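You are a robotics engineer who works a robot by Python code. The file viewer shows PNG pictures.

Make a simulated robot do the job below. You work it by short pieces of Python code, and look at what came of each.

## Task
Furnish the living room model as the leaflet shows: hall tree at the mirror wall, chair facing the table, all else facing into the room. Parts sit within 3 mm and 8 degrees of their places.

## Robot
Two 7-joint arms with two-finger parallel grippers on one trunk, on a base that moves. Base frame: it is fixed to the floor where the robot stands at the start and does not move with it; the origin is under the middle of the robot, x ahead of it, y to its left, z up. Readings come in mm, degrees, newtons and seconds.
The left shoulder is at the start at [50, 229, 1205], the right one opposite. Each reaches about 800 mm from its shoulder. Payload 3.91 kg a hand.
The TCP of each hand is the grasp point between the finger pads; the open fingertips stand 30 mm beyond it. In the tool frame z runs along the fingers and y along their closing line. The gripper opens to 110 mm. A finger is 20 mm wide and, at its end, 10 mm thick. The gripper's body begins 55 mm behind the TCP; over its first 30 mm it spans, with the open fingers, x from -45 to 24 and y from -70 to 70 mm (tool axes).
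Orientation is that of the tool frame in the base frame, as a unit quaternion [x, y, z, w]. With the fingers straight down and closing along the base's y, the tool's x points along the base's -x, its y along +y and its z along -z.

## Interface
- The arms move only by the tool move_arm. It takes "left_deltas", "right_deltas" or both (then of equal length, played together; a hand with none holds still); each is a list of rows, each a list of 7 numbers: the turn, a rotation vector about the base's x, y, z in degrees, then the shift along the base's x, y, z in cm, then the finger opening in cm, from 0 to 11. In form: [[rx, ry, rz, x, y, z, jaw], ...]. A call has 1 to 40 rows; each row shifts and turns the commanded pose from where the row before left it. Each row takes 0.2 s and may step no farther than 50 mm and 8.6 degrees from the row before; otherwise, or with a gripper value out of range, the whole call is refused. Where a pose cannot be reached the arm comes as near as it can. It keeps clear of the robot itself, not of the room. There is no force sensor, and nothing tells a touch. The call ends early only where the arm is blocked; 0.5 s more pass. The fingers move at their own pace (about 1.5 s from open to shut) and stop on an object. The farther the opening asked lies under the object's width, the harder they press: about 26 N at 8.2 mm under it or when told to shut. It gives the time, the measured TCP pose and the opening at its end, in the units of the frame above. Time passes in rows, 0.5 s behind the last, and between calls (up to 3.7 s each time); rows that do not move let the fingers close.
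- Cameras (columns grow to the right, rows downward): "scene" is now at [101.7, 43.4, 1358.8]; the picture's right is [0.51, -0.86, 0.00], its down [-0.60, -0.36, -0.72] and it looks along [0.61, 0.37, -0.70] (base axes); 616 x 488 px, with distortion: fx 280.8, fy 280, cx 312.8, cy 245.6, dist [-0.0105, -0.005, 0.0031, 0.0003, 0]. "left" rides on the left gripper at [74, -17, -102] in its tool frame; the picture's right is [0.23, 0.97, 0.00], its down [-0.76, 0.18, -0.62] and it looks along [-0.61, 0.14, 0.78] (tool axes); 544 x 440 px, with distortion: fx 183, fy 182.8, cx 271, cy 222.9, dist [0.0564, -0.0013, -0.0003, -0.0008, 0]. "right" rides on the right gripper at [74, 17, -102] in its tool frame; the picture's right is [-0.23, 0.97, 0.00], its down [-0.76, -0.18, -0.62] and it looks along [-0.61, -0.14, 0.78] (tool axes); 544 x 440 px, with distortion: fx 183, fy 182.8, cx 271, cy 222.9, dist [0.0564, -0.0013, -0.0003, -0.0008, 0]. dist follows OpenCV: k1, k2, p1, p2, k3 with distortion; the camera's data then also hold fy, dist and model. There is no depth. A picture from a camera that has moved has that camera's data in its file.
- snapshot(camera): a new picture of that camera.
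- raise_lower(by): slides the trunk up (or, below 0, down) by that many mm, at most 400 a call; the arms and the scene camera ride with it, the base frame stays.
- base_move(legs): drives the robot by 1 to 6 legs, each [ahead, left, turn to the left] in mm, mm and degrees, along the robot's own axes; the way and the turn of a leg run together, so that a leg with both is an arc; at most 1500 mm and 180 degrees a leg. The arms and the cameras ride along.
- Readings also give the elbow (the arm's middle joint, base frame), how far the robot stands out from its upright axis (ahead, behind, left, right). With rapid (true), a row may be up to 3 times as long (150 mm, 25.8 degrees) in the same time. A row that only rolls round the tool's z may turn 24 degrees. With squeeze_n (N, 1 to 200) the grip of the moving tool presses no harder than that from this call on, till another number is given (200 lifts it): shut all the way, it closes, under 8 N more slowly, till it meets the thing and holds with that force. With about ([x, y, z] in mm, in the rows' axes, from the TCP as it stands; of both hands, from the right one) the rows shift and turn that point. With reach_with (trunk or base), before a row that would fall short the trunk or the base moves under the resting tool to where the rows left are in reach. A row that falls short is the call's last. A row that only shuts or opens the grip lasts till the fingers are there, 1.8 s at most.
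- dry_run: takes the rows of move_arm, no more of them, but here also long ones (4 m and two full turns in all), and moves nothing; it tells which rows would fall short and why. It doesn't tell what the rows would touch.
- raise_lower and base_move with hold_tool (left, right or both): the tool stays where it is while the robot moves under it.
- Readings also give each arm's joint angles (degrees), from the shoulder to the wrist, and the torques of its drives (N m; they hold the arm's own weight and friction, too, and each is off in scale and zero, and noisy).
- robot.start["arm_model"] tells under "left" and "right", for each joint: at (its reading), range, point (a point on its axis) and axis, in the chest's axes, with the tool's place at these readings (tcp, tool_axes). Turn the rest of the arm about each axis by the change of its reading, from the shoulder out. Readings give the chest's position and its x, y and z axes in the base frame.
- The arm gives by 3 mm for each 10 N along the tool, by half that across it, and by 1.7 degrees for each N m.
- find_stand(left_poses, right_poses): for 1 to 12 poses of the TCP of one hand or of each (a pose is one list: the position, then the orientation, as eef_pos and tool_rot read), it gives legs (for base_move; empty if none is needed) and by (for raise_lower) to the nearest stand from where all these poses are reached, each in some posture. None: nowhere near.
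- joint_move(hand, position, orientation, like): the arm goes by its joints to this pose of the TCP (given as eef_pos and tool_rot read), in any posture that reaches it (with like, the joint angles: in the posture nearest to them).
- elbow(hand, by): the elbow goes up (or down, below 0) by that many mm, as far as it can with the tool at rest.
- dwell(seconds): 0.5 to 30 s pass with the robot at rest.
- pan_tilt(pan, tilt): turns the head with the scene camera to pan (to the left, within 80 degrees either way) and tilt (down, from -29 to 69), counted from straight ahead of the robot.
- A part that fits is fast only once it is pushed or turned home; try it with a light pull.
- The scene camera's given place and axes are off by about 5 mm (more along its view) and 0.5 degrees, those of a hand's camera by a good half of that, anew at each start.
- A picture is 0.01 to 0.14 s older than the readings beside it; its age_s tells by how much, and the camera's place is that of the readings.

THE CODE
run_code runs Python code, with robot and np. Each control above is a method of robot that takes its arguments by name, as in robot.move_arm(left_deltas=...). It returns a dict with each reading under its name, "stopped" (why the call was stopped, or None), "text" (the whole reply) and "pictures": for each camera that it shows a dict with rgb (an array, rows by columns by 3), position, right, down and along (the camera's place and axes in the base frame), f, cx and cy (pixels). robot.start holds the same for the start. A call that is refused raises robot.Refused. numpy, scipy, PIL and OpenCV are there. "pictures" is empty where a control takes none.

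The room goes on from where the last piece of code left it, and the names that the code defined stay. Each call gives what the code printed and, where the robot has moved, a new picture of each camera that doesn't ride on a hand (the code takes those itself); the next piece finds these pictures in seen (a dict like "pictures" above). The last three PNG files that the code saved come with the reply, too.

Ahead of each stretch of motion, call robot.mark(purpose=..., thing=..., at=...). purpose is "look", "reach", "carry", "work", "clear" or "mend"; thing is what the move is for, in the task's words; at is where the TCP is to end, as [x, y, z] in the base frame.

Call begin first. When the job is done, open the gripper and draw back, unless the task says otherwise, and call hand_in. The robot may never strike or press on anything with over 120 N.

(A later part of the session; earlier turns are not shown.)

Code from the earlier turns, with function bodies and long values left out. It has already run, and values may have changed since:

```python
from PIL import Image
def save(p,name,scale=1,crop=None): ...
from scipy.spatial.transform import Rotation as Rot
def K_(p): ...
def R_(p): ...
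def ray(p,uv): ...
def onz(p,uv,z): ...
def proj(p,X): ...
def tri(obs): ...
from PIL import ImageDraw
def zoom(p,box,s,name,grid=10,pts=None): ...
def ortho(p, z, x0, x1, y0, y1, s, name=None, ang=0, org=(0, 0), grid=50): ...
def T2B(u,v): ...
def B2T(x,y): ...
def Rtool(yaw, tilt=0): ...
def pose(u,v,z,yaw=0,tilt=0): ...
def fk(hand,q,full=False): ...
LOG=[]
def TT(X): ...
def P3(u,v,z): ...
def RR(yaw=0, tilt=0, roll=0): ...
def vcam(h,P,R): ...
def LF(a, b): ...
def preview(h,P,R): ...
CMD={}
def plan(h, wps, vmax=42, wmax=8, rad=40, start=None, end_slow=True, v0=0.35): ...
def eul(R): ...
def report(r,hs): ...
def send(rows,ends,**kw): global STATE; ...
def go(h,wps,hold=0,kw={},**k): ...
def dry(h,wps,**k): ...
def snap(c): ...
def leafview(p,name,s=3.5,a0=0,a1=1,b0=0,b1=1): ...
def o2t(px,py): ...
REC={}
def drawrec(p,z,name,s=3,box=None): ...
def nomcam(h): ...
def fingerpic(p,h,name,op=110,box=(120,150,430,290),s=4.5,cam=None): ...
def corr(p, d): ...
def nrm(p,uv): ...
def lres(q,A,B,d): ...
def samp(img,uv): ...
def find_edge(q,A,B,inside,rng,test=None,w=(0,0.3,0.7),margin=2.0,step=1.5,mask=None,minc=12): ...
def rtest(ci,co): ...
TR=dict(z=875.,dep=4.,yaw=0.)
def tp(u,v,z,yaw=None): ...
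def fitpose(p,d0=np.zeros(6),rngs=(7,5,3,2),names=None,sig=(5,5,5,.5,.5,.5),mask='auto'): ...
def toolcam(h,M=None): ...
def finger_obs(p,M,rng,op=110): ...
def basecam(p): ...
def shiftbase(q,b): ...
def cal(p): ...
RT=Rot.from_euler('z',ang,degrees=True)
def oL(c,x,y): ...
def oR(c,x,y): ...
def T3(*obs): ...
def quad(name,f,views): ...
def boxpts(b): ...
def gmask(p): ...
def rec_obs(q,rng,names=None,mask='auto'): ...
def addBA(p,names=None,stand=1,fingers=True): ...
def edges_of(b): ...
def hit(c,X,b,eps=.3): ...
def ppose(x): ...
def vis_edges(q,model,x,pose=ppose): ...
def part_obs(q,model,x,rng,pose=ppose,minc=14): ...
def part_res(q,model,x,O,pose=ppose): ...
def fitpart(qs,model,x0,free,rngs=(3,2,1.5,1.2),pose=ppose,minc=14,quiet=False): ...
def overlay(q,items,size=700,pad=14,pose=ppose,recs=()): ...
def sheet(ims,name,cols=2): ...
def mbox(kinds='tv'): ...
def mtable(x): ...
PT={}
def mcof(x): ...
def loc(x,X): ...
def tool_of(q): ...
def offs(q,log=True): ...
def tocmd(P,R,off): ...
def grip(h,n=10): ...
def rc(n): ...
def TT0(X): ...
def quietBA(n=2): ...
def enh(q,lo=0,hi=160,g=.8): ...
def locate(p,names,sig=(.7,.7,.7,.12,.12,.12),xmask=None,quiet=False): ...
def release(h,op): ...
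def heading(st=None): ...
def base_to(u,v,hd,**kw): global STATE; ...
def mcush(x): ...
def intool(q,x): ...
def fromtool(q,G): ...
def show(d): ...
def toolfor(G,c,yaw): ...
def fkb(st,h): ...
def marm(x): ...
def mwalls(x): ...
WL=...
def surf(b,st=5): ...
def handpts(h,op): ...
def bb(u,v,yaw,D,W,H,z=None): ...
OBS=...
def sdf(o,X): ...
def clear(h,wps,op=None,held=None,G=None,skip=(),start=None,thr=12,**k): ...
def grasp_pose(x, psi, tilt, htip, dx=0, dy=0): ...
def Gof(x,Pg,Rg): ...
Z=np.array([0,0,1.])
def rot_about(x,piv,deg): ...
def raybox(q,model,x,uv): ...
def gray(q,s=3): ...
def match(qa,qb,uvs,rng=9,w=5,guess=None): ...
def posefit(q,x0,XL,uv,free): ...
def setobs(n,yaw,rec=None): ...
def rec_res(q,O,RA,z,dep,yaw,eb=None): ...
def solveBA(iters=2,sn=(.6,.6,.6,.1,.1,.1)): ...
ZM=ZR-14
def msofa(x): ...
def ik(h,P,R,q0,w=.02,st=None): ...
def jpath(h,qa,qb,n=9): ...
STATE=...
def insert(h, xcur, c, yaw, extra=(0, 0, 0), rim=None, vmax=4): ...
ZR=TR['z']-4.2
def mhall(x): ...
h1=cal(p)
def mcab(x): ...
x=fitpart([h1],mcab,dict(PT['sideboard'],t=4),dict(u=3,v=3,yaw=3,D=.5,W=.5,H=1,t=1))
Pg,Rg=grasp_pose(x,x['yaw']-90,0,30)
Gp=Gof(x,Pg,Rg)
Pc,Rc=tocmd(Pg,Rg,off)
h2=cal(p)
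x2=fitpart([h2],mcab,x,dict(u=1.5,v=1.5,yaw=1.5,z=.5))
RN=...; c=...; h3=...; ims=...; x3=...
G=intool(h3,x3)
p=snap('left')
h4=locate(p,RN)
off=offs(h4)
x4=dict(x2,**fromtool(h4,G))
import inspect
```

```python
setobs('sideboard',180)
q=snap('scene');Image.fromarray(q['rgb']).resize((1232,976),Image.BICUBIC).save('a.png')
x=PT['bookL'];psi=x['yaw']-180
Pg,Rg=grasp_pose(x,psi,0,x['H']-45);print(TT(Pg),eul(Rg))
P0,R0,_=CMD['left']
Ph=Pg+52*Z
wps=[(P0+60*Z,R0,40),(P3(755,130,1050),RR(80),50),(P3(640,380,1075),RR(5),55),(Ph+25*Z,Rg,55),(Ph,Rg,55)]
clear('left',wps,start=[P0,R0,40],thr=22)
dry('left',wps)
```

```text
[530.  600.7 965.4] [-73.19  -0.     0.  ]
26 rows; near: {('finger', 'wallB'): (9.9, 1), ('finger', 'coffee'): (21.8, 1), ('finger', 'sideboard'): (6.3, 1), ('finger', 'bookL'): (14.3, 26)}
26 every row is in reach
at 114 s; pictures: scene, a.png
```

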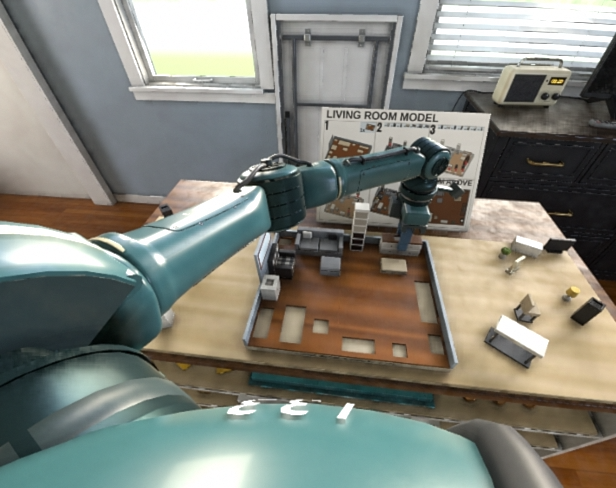

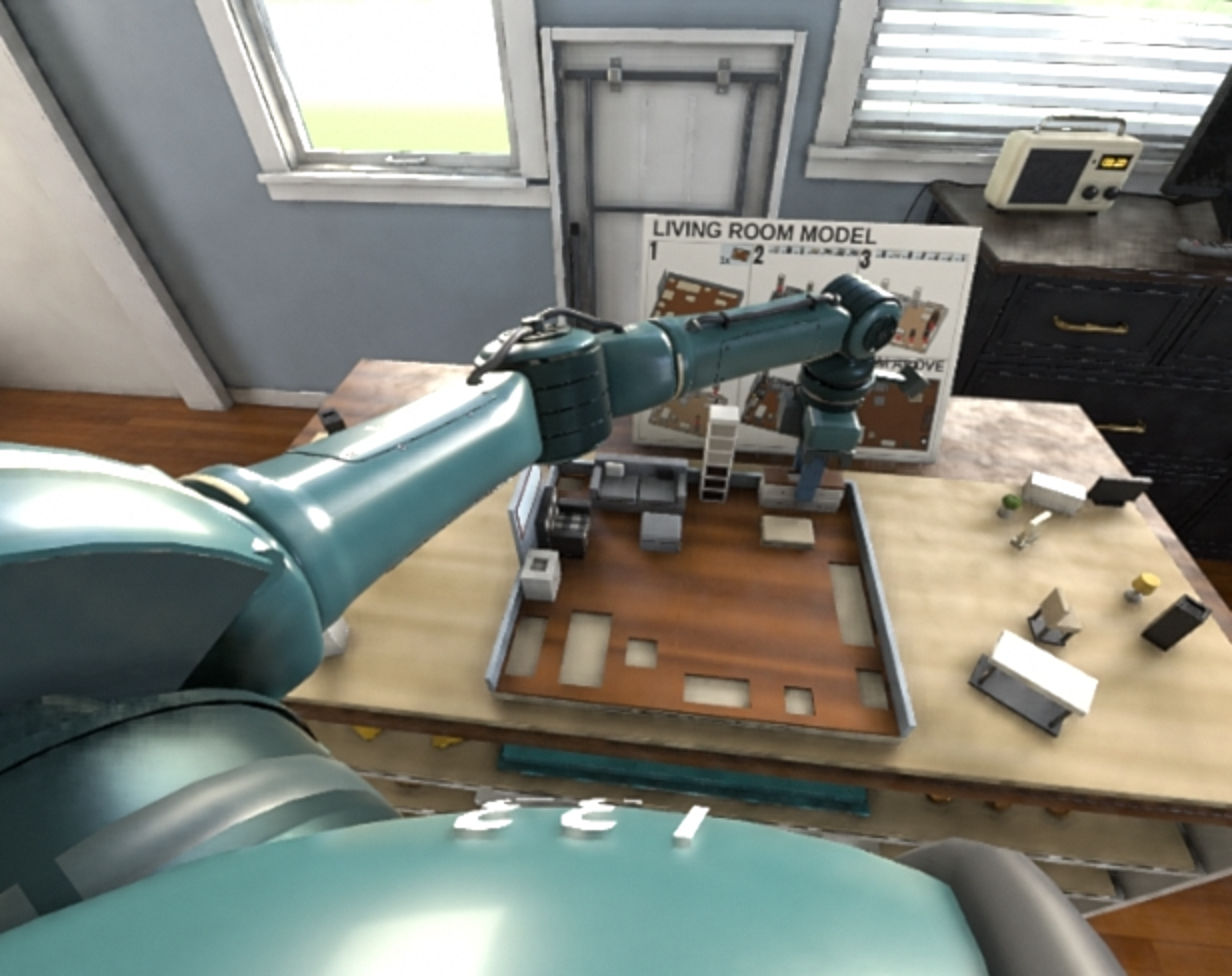

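```python
robot.mark(purpose='clear',thing='sideboard',at=list(map(float,P0+60*Z)))
release('left',40)
robot.mark(purpose='reach',thing='bookcase',at=list(map(float,Pg)))
go('left',wps,v0=.3)
q=snap('left');i1=cal(q);off=offs(i1)
xb=fitpart([i1],mbox('tv'),PT['bookL'],dict(u=3,v=3,yaw=3,D=.3,W=.3,H=.5))
sheet([overlay(i1,[(mbox('tv'),xb)]),Image.fromarray(q['rgb']).resize((870,704))],'a.png')
```

```text
left cmd [766.4 120.5 924.1] [ 9.049e+01  2.000e-02 -9.000e-02] | got [765.1 121.5 925.1] [ 9.025e+01  5.000e-02 -2.500e-01] open 40.5 q [75.9, 9.9, -77.5, 44.6, 73.0, -87.1, 149.0]
t 114.5 chest z 1206.4 stopped: None
left cmd [ 530.   600.7 1017.4] [-73.19  -0.     0.  ] | got [ 530.3  601.2 1017.9] [-7.334e+01  2.600e-01  1.000e-02] open 55.2 q [74.9, 124.1, -81.1, 136.6, 93.3, -81.3, -35.3]
t 120.1 chest z 1208.0 stopped: None
true [ 530.   600.8 1018.7] [-73.36   0.2    0.  ] true-cmd [-0.01  0.15  1.3 ] [-0.19 -0.06 -0.16]
{'u': (530.6, 0.2), 'v': (600.7, 0.3), 'yaw': (106.9, 0.7), 'D': (24.7, 0.3), 'W': (29.8, 0.2), 'H': (130.1, 0.5)} [(68, 0.17)]
at 120 s; pictures: scene, a.png
```

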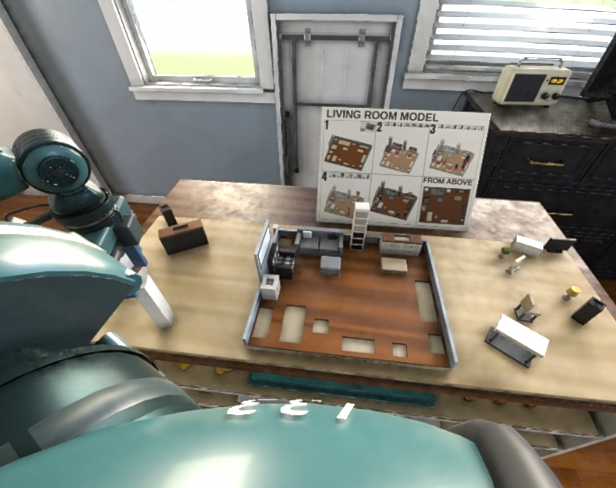

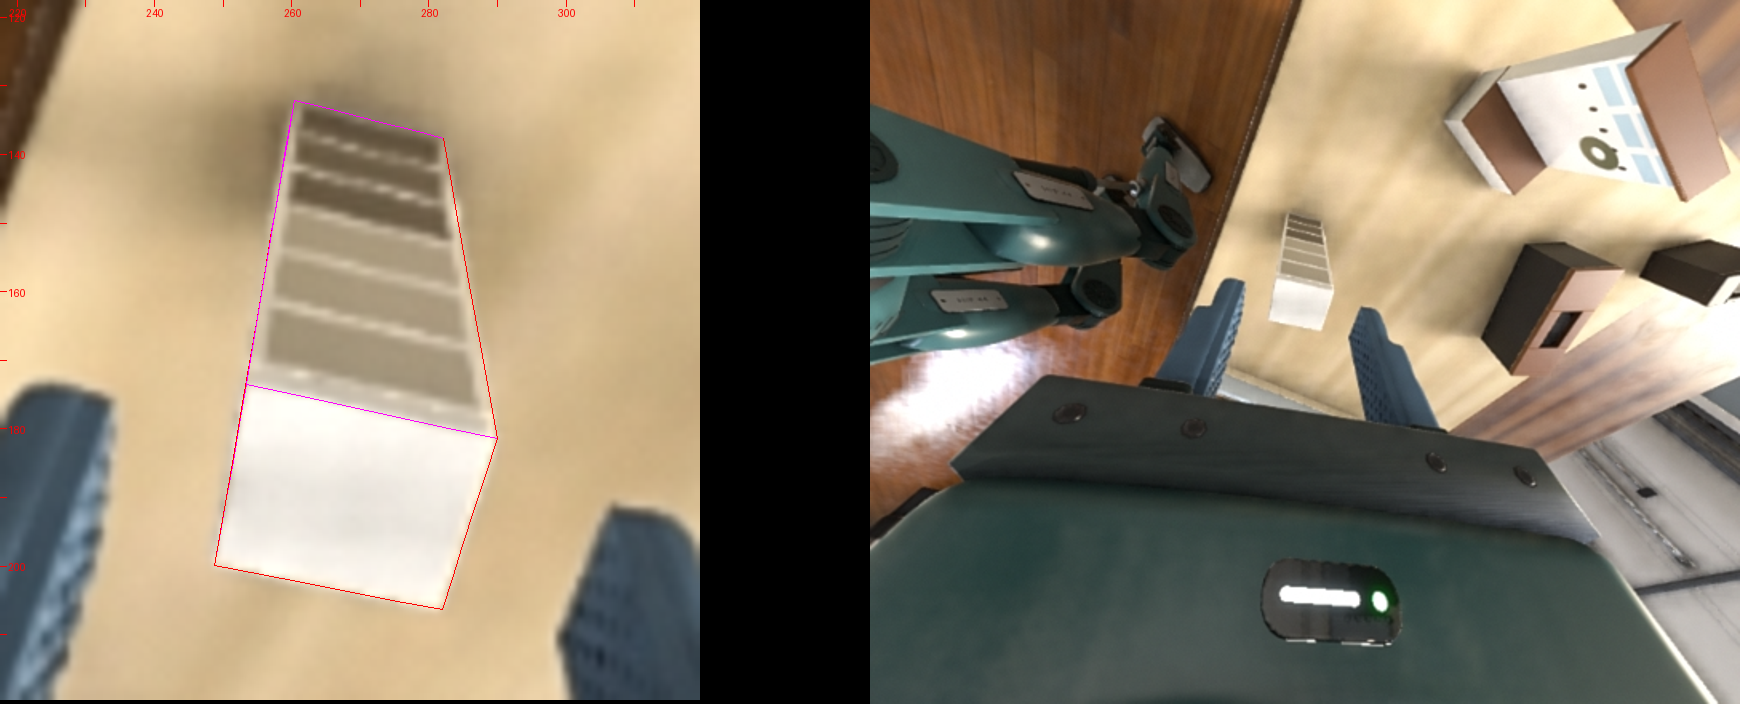

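```python
PT['bookL']=xb;OBS['bookL'].update({k:xb[k] for k in 'u v yaw D W H'.split()})
Pg,Rg=grasp_pose(xb,xb['yaw']-180,0,xb['H']-52)
Pc,Rc=tocmd(Pg,Rg,off)
robot.mark(purpose='reach',thing='bookcase',at=list(map(float,Pg)))
go('left',[(Pc,Rc,42)],vmax=25)
grip('left',20)
q=snap('left');i2=cal(q);off2=offs(i2)
xg=fitpart([i2],mbox('tv'),xb,dict(u=2,v=2,yaw=2,ry=.5,rx=.5,H=.3))
G=intool(i2,xg);print(G[0].round(2))
sheet([overlay(i2,[(mbox('tv'),xg)]),Image.fromarray(q['rgb']).resize((870,704))],'a.png')
```

```text
left cmd [530.6 600.5 957. ] [-72.91  -0.2   -0.  ] | got [530.9 601.6 956.5] [-73.09  -0.2   -0.11] open 42.4 q [71.7, 120.3, -92.6, 135.2, 83.2, -70.6, -32.1]
t 121.5 chest z 1205.8 stopped: None
left cmd [530.6 600.5 957. ] [-72.91  -0.2   -0.  ] | got [530.5 601.6 956.3] [-73.09  -0.2   -0.11] open 29.8 q [71.6, 120.4, -92.7, 135.2, 83.2, -70.6, -32.1]
t 122.5 chest z 1205.8 stopped: None
true [530.5 601.  957. ] [-73.06  -0.19  -0.11] true-cmd [-0.02  0.47  0.03] [-0.04  0.11 -0.15]
{'u': (531.1, 0.8), 'v': (598.9, 1.1), 'yaw': (108.2, 1.7), 'ry': (-0.0, 0.5), 'rx': (-0.0, 0.4), 'H': (130.1, 0.3)} [(17, 0.13)]
[ -2.55   0.17 106.79]
at 123 s; pictures: scene, a.png
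```

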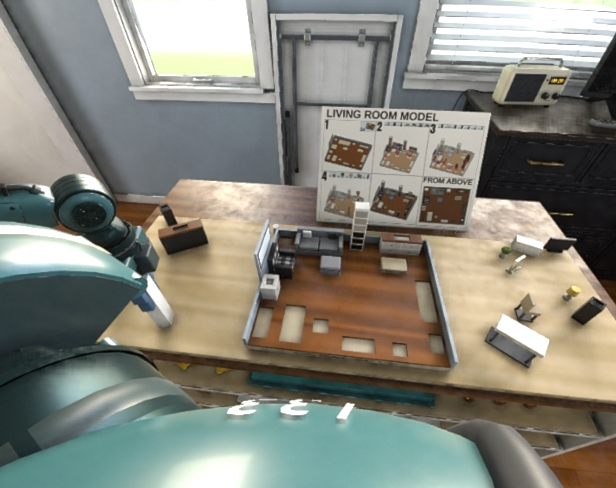

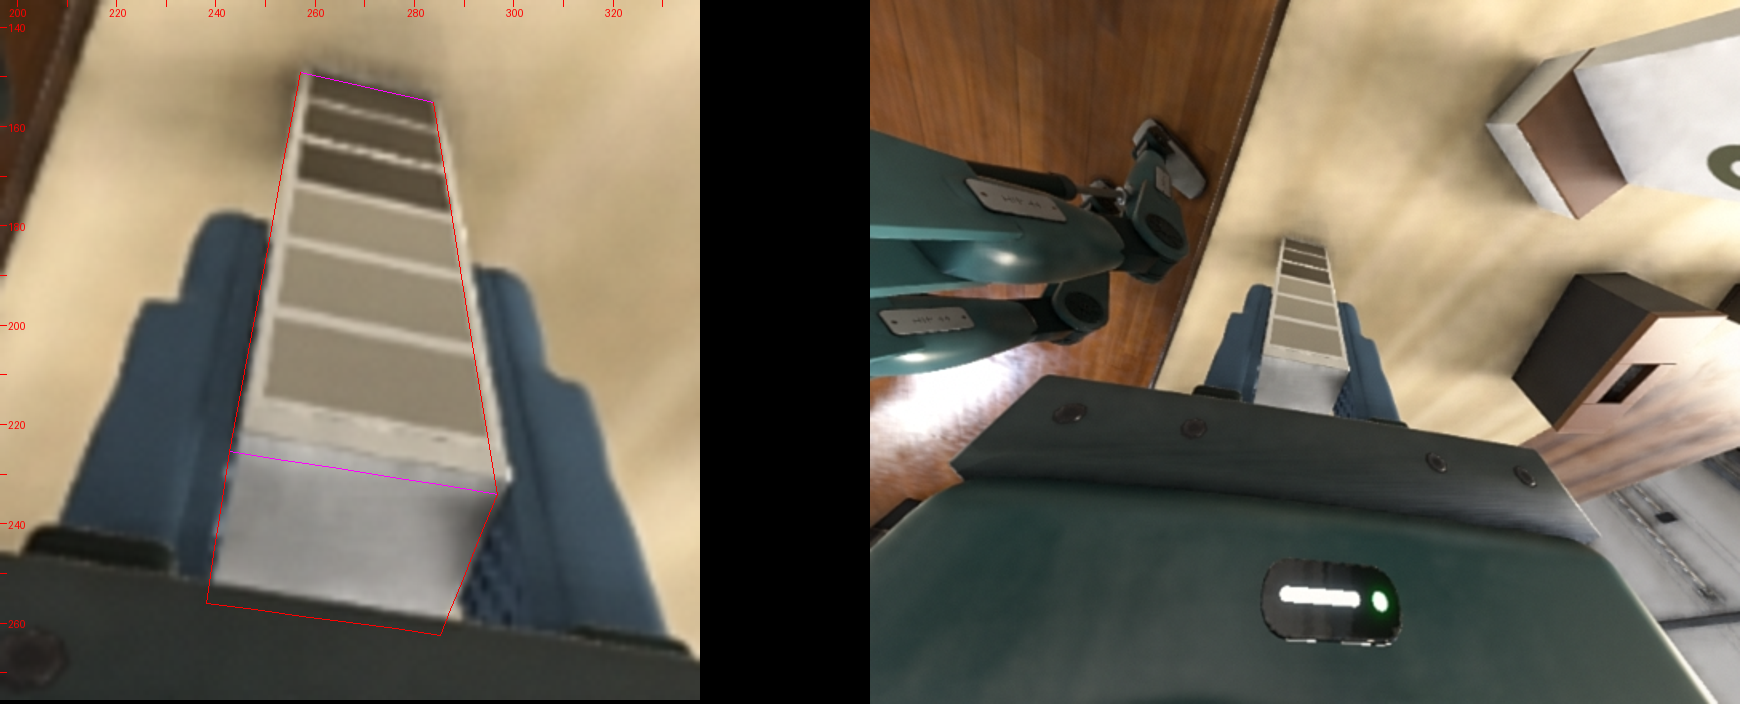

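```python
xg2=fitpart([i2],mbox('tvb'),xb,dict(u=.7,v=.7,yaw=.7,ry=.3,rx=.3,H=.3),rngs=(2,1.5,1.2),minc=8)
sheet([overlay(i2,[(mbox('tvb'),xb)]),overlay(i2,[(mbox('tvb'),xg2)])],'a.png')
print(intool(i2,xb)[0].round(2),intool(i2,xg2)[0].round(2))
```

```text
{'u': (530.7, 0.2), 'v': (599.7, 0.2), 'yaw': (107.1, 0.6), 'ry': (-0.1, 0.3), 'rx': (-0.2, 0.2), 'H': (130.1, 0.3)} [(44, 0.17)]
[ -0.66   0.13 106.79] [-1.6600e+00  1.0000e-02  1.0679e+02]
at 123 s; pictures: a.png
```

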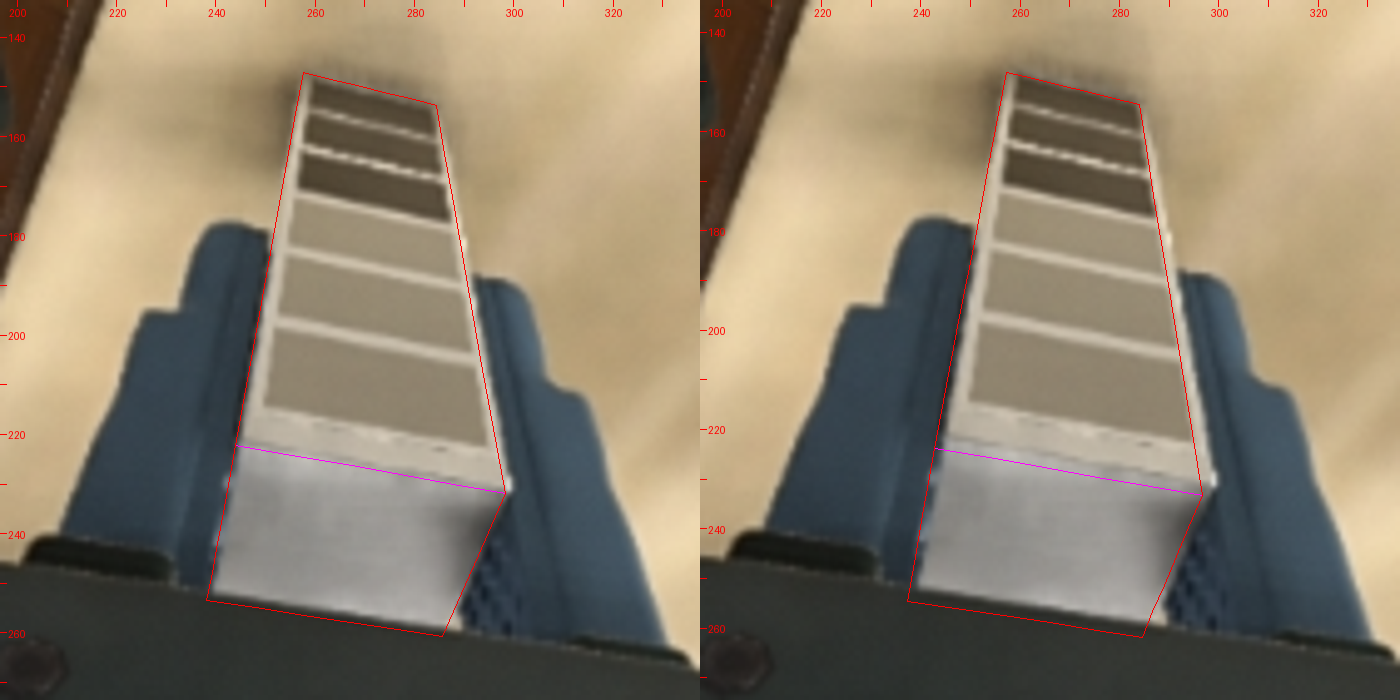

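```python
G=intool(i2,xb);G=(G[0]+np.array([.2,0,0]),G[1])
c=rc('bookL');offL=(RT.apply([0,-.5,.5]),Rot.identity())
Pt,Rt=toolfor(G,[c[0]-1.5,c[1]-1.5,TR['z']+6.5],180);Pt,Rt=tocmd(Pt,Rt,offL);print(TT(Pt),eul(Rt))
P0,R0,_=CMD['left'];zt=Pt[2]+45
wps=[(P0+50*Z,R0,0),(P3(690,520,zt+12),RR(-22),0),(P3(763,455,zt+4),Rt,0),(Pt+40*Z+RT.apply([-1.5,-1.5,0]),Rt,0),(Pt,Rt,0)]
clear('left',wps,op=30,held='bookL',G=G,thr=20,rad=25,v0=.15)
dry('left',wps,rad=25)
```

```text
[766.1 399.  981.2] [ 0.01 -0.19 -0.11]
16 rows; near: {('held', 'mat'): (1.9, 1), ('held', 'wallL'): (3.5, 16), ('held', 'wallB'): (5.1, 16), ('held', 'sofa'): (16.2, 15), ('held', 'floor'): (6.0, 16)}
15 every row is in reach
at 123 s; pictures: scene
```

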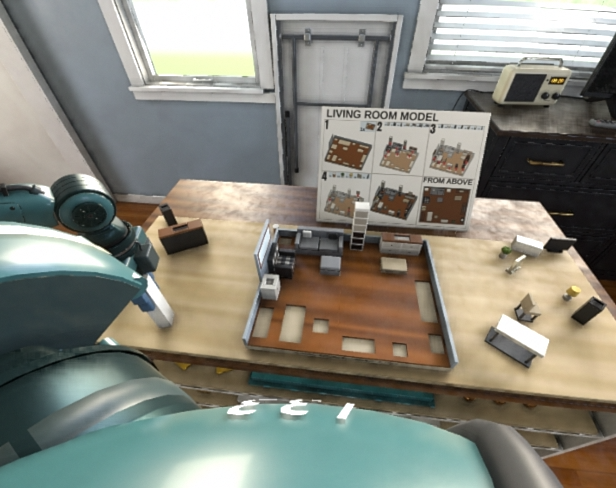

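```python
def go2(h,segs,**kw):
    rows=[];st=None
    for wps_,k in segs:
        r,st=plan(h,wps_,start=st,**k);rows+=r
    return send({h:rows},{h:st},**kw)
robot.mark(purpose='carry',thing='bookcase',at=list(map(float,Pt-10*Z)))
go2('left',[(wps[:3]+[(Pt+38*Z+RT.apply([-1.5,-1,0]),Rt,0),(Pt+28*Z+RT.apply([-1.2,-1.2,0]),Rt,0)],dict(rad=25,v0=.15)),([(Pt,Rt,0)],dict(vmax=14,v0=.7))])
q=snap('left');i3=locate(q,['hall','table','chair','bench','pstand','tvstand','endt']);offs(i3);offs(cal(q))
xh=fromtool(i3,G);show(xh)
xh=dict(xb,**xh)
sheet([overlay(i3,[(mbox('tvb'),xh)],recs=['bookL']),Image.fromarray(q['rgb']).resize((870,704))],'a.png')
```

```text
left cmd [766.1 399.  981.2] [ 0.01 -0.19 -0.11] | got [766.3 399.1 983. ] [ 0.21 -0.23  0.03] open 29.8 q [75.1, 59.9, -75.0, 88.4, 82.7, -91.9, 52.8]
t 126.7 chest z 1203.8 stopped: None
numpy/_core/fromnumeric.py:3860: RuntimeWarning: Mean of empty slice.
  return _methods._mean(a, axis=axis, dtype=dtype,
numpy/_core/_methods.py:144: RuntimeWarning: invalid value encountered in scalar divide
  ret = ret.dtype.type(ret / rcount)
loc [0. 0. 0. 0. 0. 0.] 0 nan
true [766.4 397.6 983.2] [ 0.17 -0.21 -0.04] true-cmd [ 0.33 -1.4   1.99] [0.07 0.02 0.15]
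true [766.4 397.6 983.2] [ 0.17 -0.21 -0.04] true-cmd [ 0.33 -1.4   1.99] [0.07 0.02 0.15]
{'u': 766.5, 'v': 397.63, 'z': 876.41, 'yaw': -179.85, 'ry': -0.02, 'rx': -0.07}
at 127 s; pictures: scene, a.png
```

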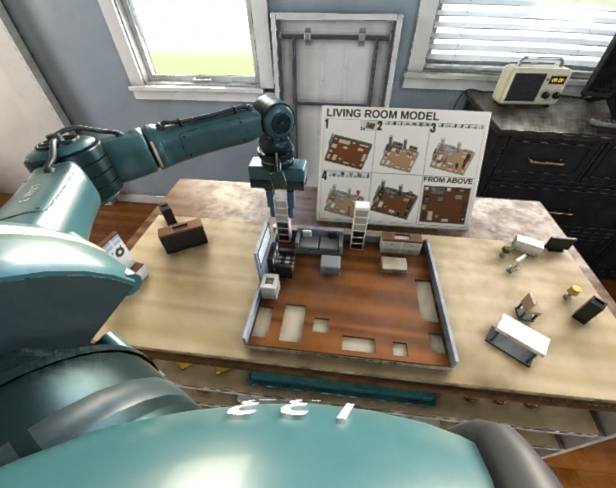

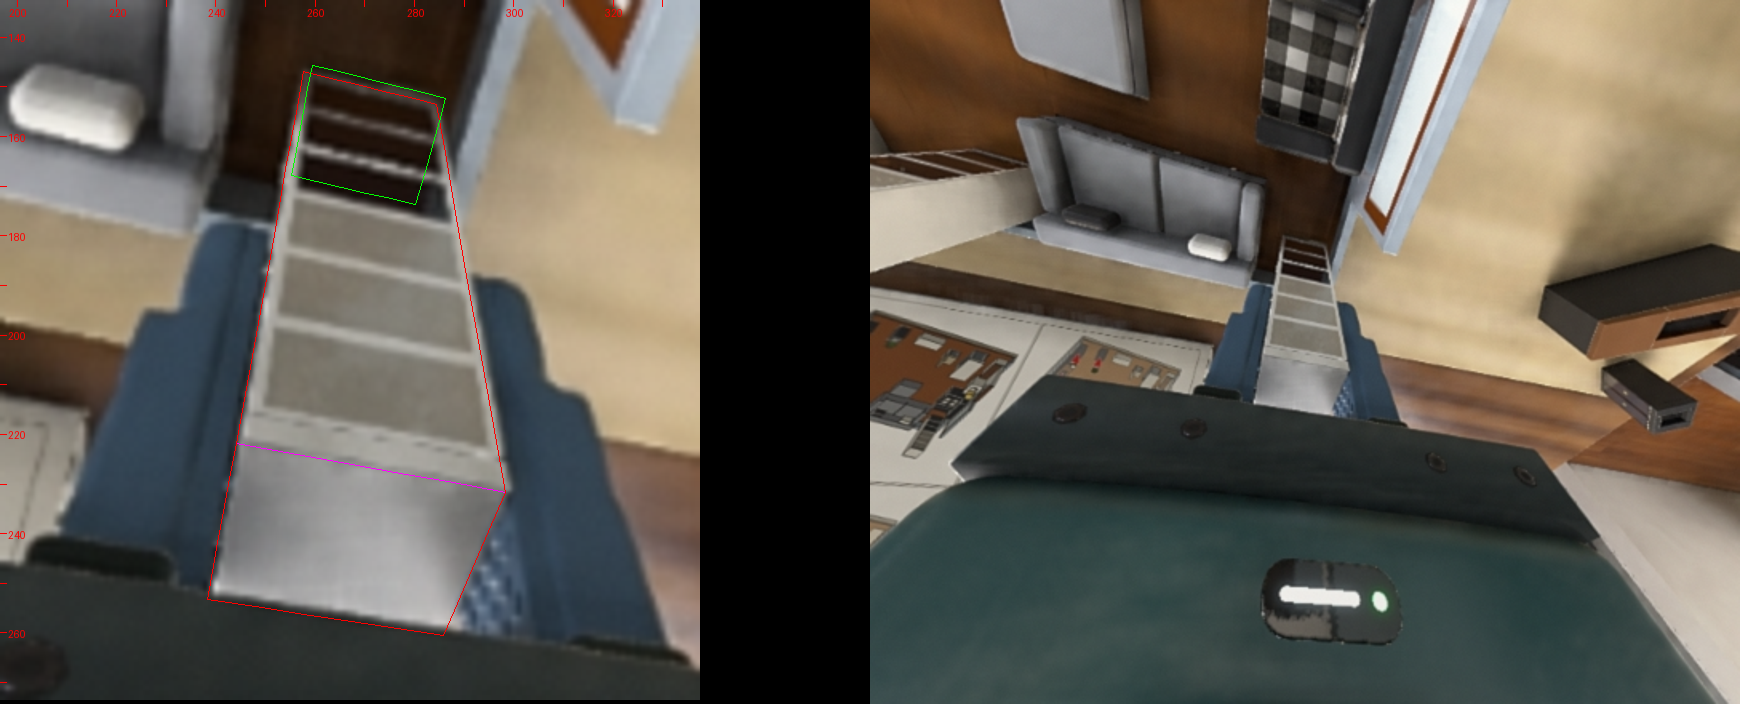

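```python
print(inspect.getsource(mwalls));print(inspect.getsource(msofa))
for k in ['sofa','otto','arm']: show(PT[k])
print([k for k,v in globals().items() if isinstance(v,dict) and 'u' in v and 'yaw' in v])
qe=enh(i3,0,110,.7)
sheet([overlay(qe,[(mbox('tvb'),dict(xh,H=20))],recs=['bookL'],pad=22),zoom(qe,(225,110,325,210),7,'/tmp/t.png')],'a.png')
```

```text
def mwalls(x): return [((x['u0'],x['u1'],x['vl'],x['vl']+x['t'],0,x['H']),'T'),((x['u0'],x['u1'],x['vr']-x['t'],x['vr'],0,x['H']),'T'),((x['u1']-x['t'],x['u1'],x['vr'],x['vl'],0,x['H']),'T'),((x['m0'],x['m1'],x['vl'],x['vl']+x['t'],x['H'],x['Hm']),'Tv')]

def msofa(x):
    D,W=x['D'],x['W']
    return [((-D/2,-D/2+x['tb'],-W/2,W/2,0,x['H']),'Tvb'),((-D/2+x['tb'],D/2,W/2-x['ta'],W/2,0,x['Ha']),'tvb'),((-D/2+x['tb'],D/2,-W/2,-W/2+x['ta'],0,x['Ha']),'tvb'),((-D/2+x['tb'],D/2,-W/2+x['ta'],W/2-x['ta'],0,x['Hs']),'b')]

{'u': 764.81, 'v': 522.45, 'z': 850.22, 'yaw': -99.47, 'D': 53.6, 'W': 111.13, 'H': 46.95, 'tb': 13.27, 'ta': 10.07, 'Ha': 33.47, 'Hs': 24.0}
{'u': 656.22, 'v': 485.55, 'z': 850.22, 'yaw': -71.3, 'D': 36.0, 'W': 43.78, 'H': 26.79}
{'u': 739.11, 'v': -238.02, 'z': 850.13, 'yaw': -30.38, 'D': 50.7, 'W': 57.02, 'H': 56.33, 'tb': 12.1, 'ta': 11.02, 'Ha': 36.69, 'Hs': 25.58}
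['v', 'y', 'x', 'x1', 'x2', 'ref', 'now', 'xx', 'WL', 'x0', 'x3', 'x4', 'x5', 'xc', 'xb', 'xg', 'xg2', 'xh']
at 127 s; pictures: t.png, a.png
```

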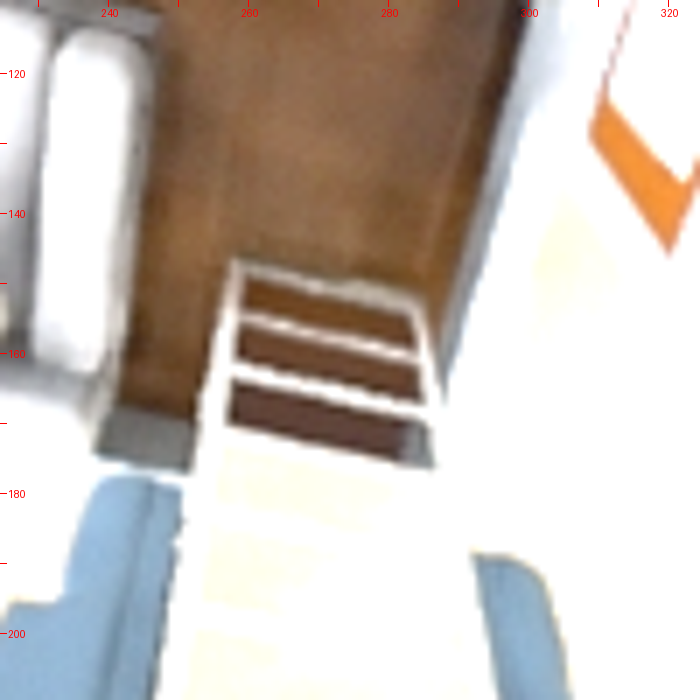

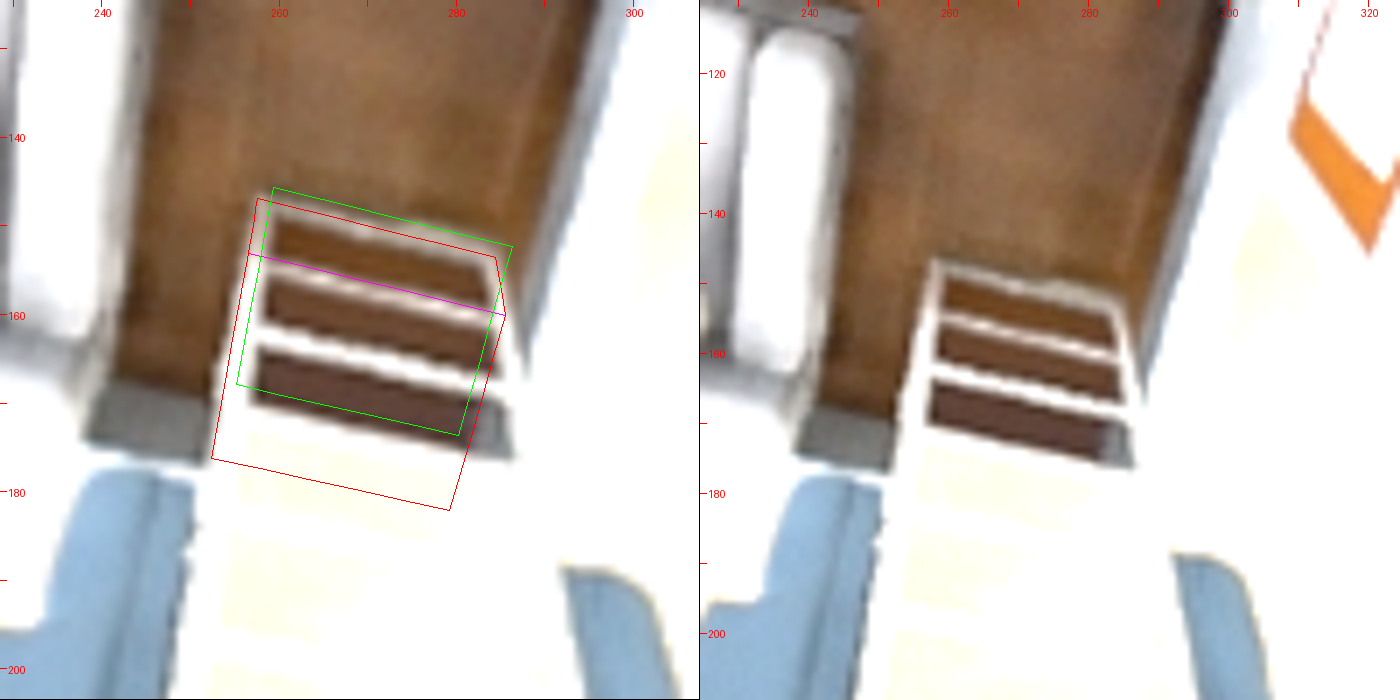

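```python
show(WL)
def lines(q,box,s,segs,name=None):
    im=zoom(q,box,s,'/tmp/t.jpg');d=ImageDraw.Draw(im)
    for A,B,col in segs: d.line([tuple(t) for t in (proj(q,np.linspace(P3(*A),P3(*B),8))-box[:2]+.5)*s],fill=col)
    if name: im.save(name)
    return im
u0,u1,v0,v1=REC['bookL'];z=TR['z']
xs=dict(PT['sofa'],**{k:OBS['sofa'][k] for k in('u','v','z','yaw')})
xs2=fitpart([i3],msofa,xs,dict(u=2,v=2,yaw=1));print(rc('sofa'))
WL2=fitpart([i3],mwalls,WL,dict(u=2,v=2))
im1=lines(enh(i3,10,90,.9),(235,80,325,190),8,[((690,v0,z),(720,v0,z),(0,255,0)),((690,v1,z),(720,v1,z),(0,255,0)),((u0,v0,z),(u0,v1,z),(0,255,0)),((u0-8,v0,z),(u0,v0,z),(0,255,0)),((u0-8,v1,z),(u0,v1,z),(0,255,0)),((783.6,360,z),(783.6,380,z),(255,0,0)),((783.6,360,889),(783.6,380,889),(255,0,0))])
sheet([im1,overlay(i3,[(msofa,xs)],size=880)],'a.png')
```

```text
{'u': 0.0, 'v': -0.0, 'z': 867.82, 'yaw': 0.12, 'u0': 493.79, 'u1': 790.03, 'vl': 416.18, 'vr': 56.71, 't': 6.03, 'H': 20.86, 'm0': 624.6, 'm1': 722.52, 'Hm': 105.53}
{'u': (754.2, 0.1), 'v': (311.6, 0.1), 'yaw': (179.9, 0.1)} [(187, 0.18)]
[753.51425421 311.89068266 864.13617642]
{'u': (0.9, 0.2), 'v': (0.8, 0.1)} [(78, 0.28)]
at 127 s; pictures: a.png
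```

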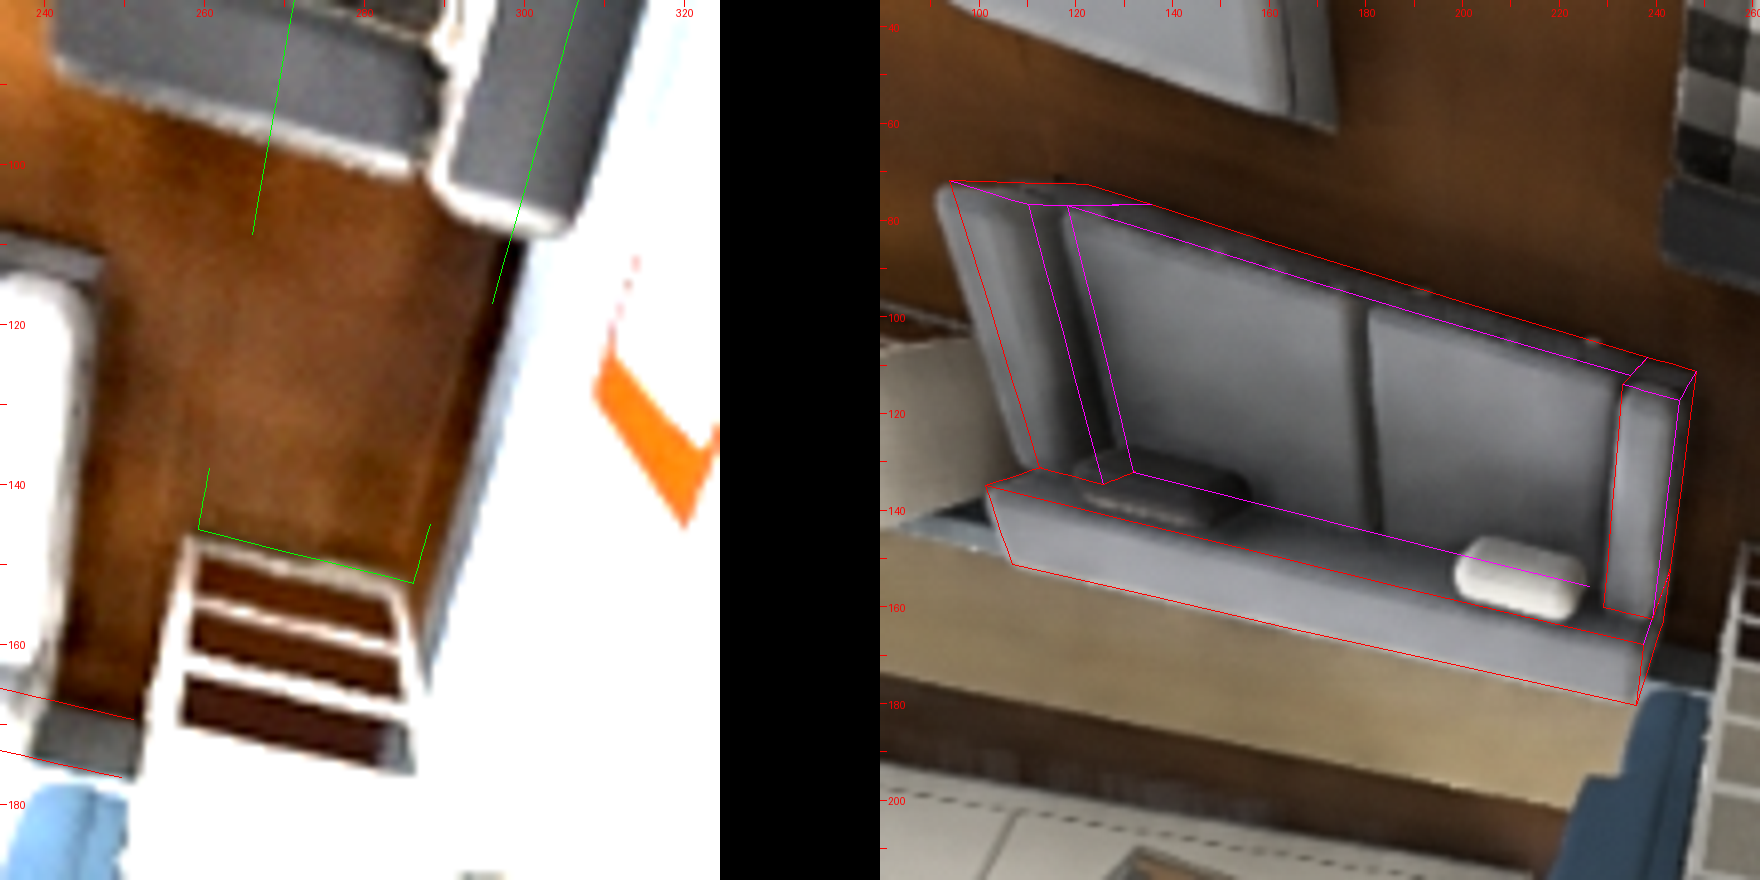

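```python
insert('left',xh,[c[0],c[1],ZR],180,extra=(.4,.1,-.3),vmax=4)
q=snap('left');i4=cal(q);offs(i4)
xh2=dict(xb,**fromtool(i4,G));show(xh2)
xs2=fitpart([i4],msofa,xs,dict(u=2,v=2,yaw=1,z=1))
print(match(i3,i4,[(270,165),(270,185),(270,200),(262,222),(295,228)],rng=4,w=4).round(2))
sheet([overlay(i4,[(mbox('tvb'),xh2)],recs=['bookL']),zoom(enh(i4,0,130,.7),(225,110,325,210),7,'/tmp/t.jpg')],'a.png')
```

```text
move [  1.6    2.36 -12.49] yaw -0.15
left cmd [767.7 401.3 968.7] [-0.14 -0.19 -0.11] | got [767.9 400.6 971.6] [ 0.21 -0.14 -0.21] open 29.8 q [73.8, 60.0, -75.2, 87.9, 82.3, -90.2, 52.0]
t 128.1 chest z 1203.9 stopped: None
true [767.6 400.2 971.5] [ 0.19 -0.1  -0.31] true-cmd [-0.11 -1.12  2.74] [-0.2  -0.1   0.33]
{'u': 767.88, 'v': 399.75, 'z': 864.66, 'yaw': -179.83, 'D': 24.68, 'W': 29.82, 'H': 130.06, 'ry': 0.1, 'rx': 0.2}
{'u': (753.7, 0.1), 'v': (311.8, 0.1), 'yaw': (179.9, 0.1), 'z': (863.7, 0.3)} [(204, 0.21)]
[[ 0.    0.    1.  ]
 [ 0.    0.    0.99]
 [ 3.33  0.67  0.99]
 [ 0.    0.    0.94]
 [ 0.   -0.33  0.97]]
at 128 s; pictures: scene, a.png
```

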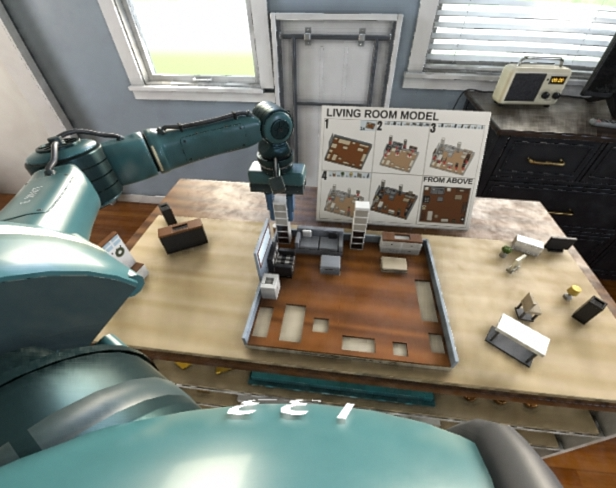

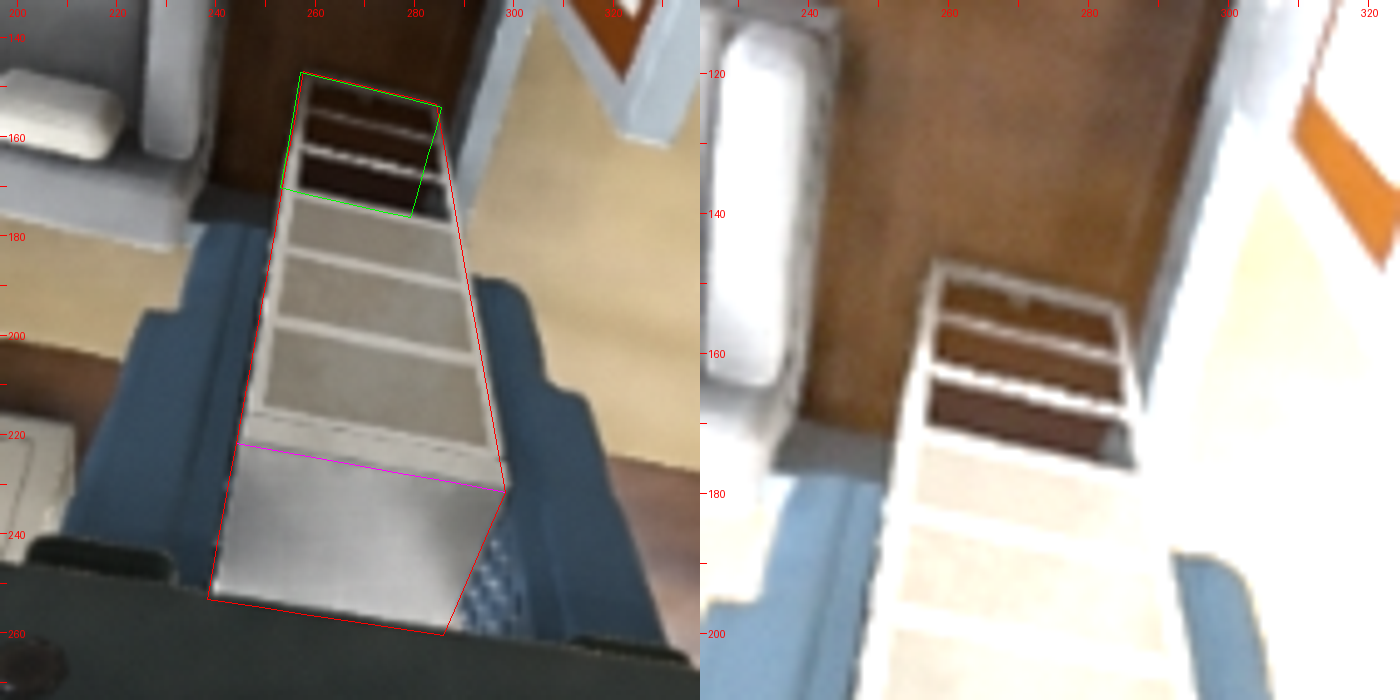

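```python
setobs('bookL',180)
xt=dict(PT['tvstand'],t=3.)
xt=fitpart([i1,i2,i3,i4],mcab,xt,dict(u=2,v=2,yaw=2,D=1,W=1,H=1,t=.5))
sheet([overlay(enh(k,0,220,.7),[(mcab,xt)],size=560) for k in(i1,i2,i3)]+[overlay(enh(k,0,220,.7),[(mbox('tvb'),PT['endt'])],size=560) for k in(i1,i3,i4)],'a.png',cols=3)
Pg,Rg=grasp_pose(xt,xt['yaw']-90,0,32);print(TT(Pg),eul(Rg))
P0,R0,_=CMD['left'];Ph=Pg+42*Z
wps=[(P0+75*Z,R0,42),(P3(765,480,1045),RR(-15),56),(Ph+35*Z+RT.apply([0,-10,0]),Rg,56),(Ph,Rg,56)]
clear('left',wps,start=[P0,R0,42],thr=22,rad=25)
dry('left',wps,rad=25)
```

```text
{'u': (742.2, 0.1), 'v': (651.8, 0.1), 'yaw': (30.1, 0.2), 'D': (31.1, 0.2), 'W': (98.8, 0.2), 'H': (62.4, 0.2), 't': (1.3, 0.2)} [(146, 0.24), (164, 0.25), (98, 0.31), (76, 0.76)]
[742.2 651.8 912.2] [-59.92  -0.     0.  ]
13 rows; near: {('finger', 'bookL'): (4.6, 1), ('finger', 'tvstand'): (16.2, 13)}
13 every row is in reach
at 128 s; pictures: scene, a.png
```

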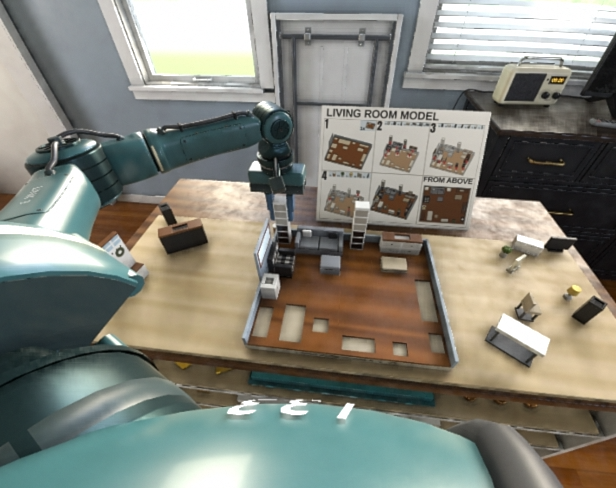

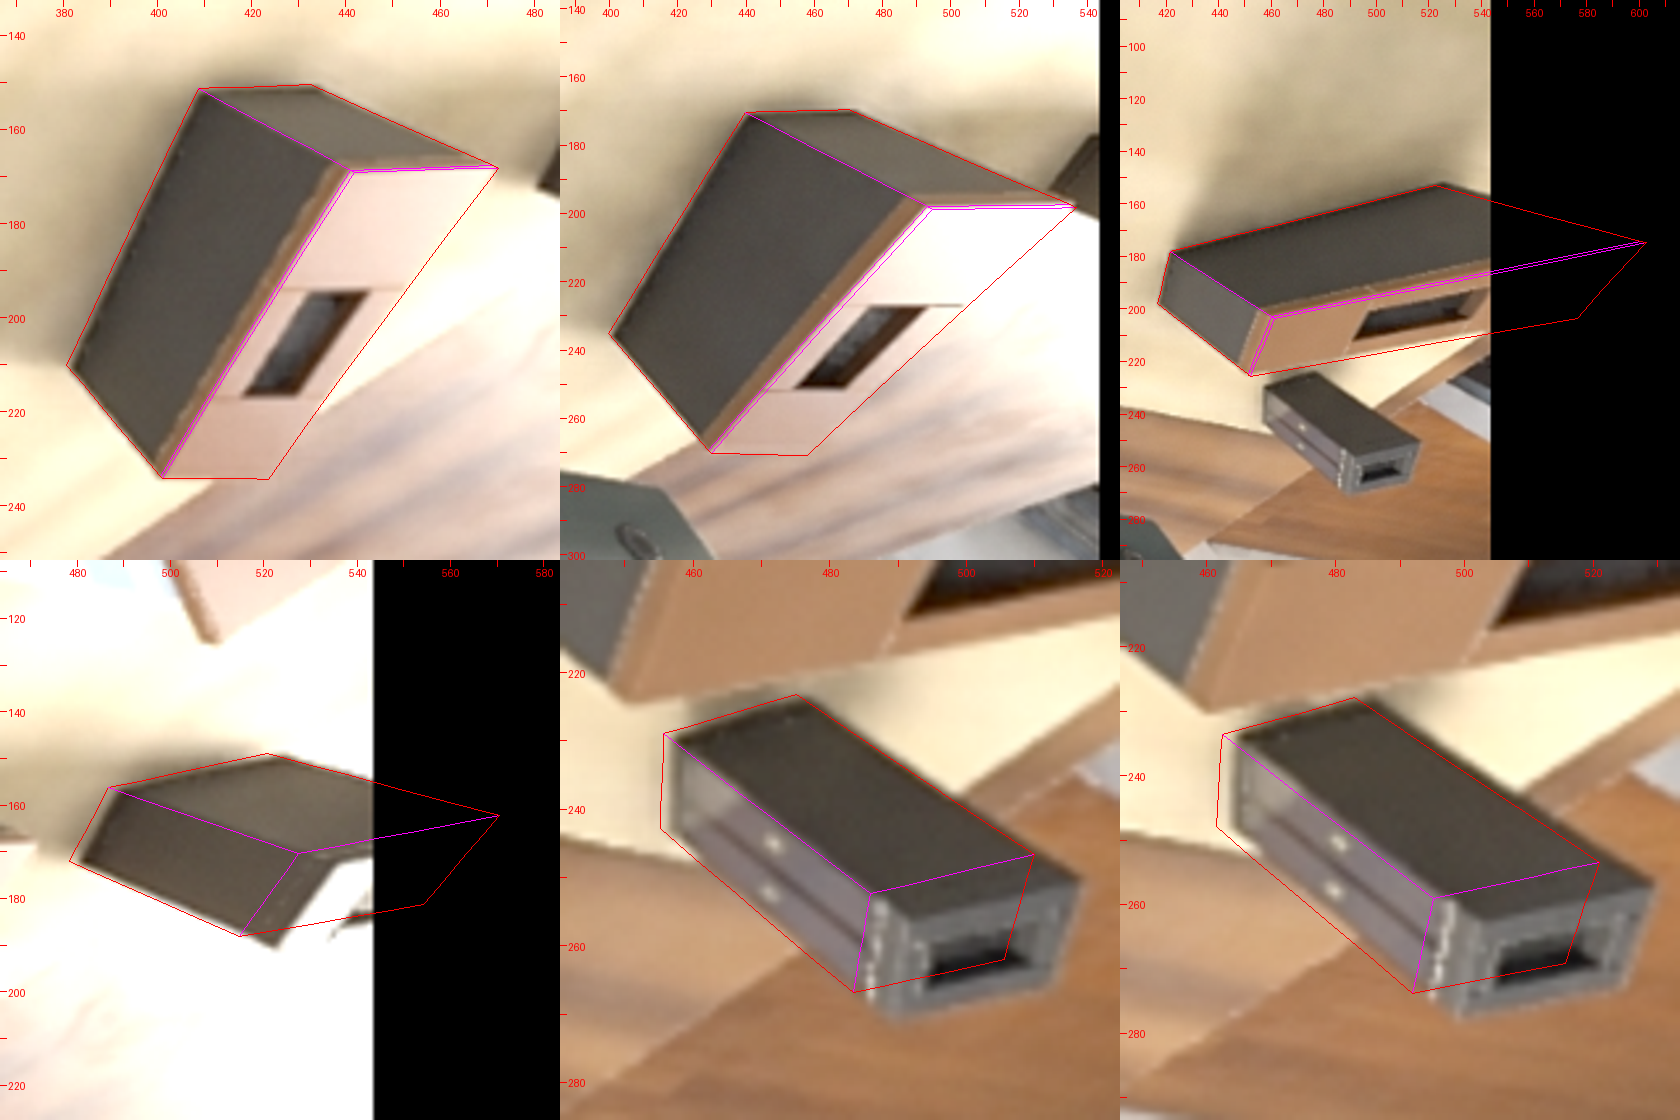

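```python
PT['tvstand']=xt
xe=fitpart([i1,i3,i4,cal(LOG[h1['id']])],mbox('tvb'),dict(PT['endt'],H=56,u=823,v=735),dict(u=3,v=3,yaw=3,D=1,W=1,H=3),rngs=(4,3,2,1.5,1.2))
OBS['endt'].update({k:xe[k] for k in 'u v yaw D W H'.split()})
robot.mark(purpose='clear',thing='bookcase',at=list(map(float,P0+75*Z)))
release('left',42)
robot.mark(purpose='reach',thing='TV stand',at=list(map(float,Pg)))
go('left',wps,rad=22,v0=.3)
q=snap('left');j1=cal(q);off=offs(j1)
xt=fitpart([j1],mbox('tvb'),xt,dict(u=2,v=2,yaw=2,D=.5,W=.5,H=.5))
sheet([overlay(j1,[(mbox('tvb'),xt)]),Image.fromarray(q['rgb']).resize((870,704))],'a.png')
```

```text
{'u': (820.5, 0.1), 'v': (734.6, 0.2), 'yaw': (-46.5, 0.5), 'D': (23.0, 0.3), 'W': (35.2, 0.5), 'H': (56.6, 0.2)} [(63, 0.26), (93, 0.2), (93, 0.4), (18, 1.16)]
left cmd [767.7 401.3 968.7] [-0.14 -0.19 -0.11] | got [767.6 401.7 970. ] [-0.37 -0.14 -0.21] open 41.5 q [73.6, 60.1, -75.2, 88.0, 82.2, -90.0, 51.5]
t 128.8 chest z 1203.8 stopped: None
left cmd [742.2 651.8 954.2] [-59.92  -0.     0.  ] | got [741.3 652.2 954.6] [-59.96   0.15  -0.06] open 55.6 q [66.5, 89.6, -77.3, 84.5, 91.0, -79.3, -40.1]
t 131.8 chest z 1204.2 stopped: None
true [741.5 651.9 955.3] [-59.97   0.08  -0.07] true-cmd [-0.64  0.1   1.08] [-0.11  0.02 -0.05]
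{'u': (741.2, 0.1), 'v': (651.3, 0.2), 'yaw': (30.6, 0.2), 'D': (31.4, 0.2), 'W': (98.8, 0.3), 'H': (62.5, 0.4)} [(97, 0.09)]
at 132 s; pictures: scene, a.png
```

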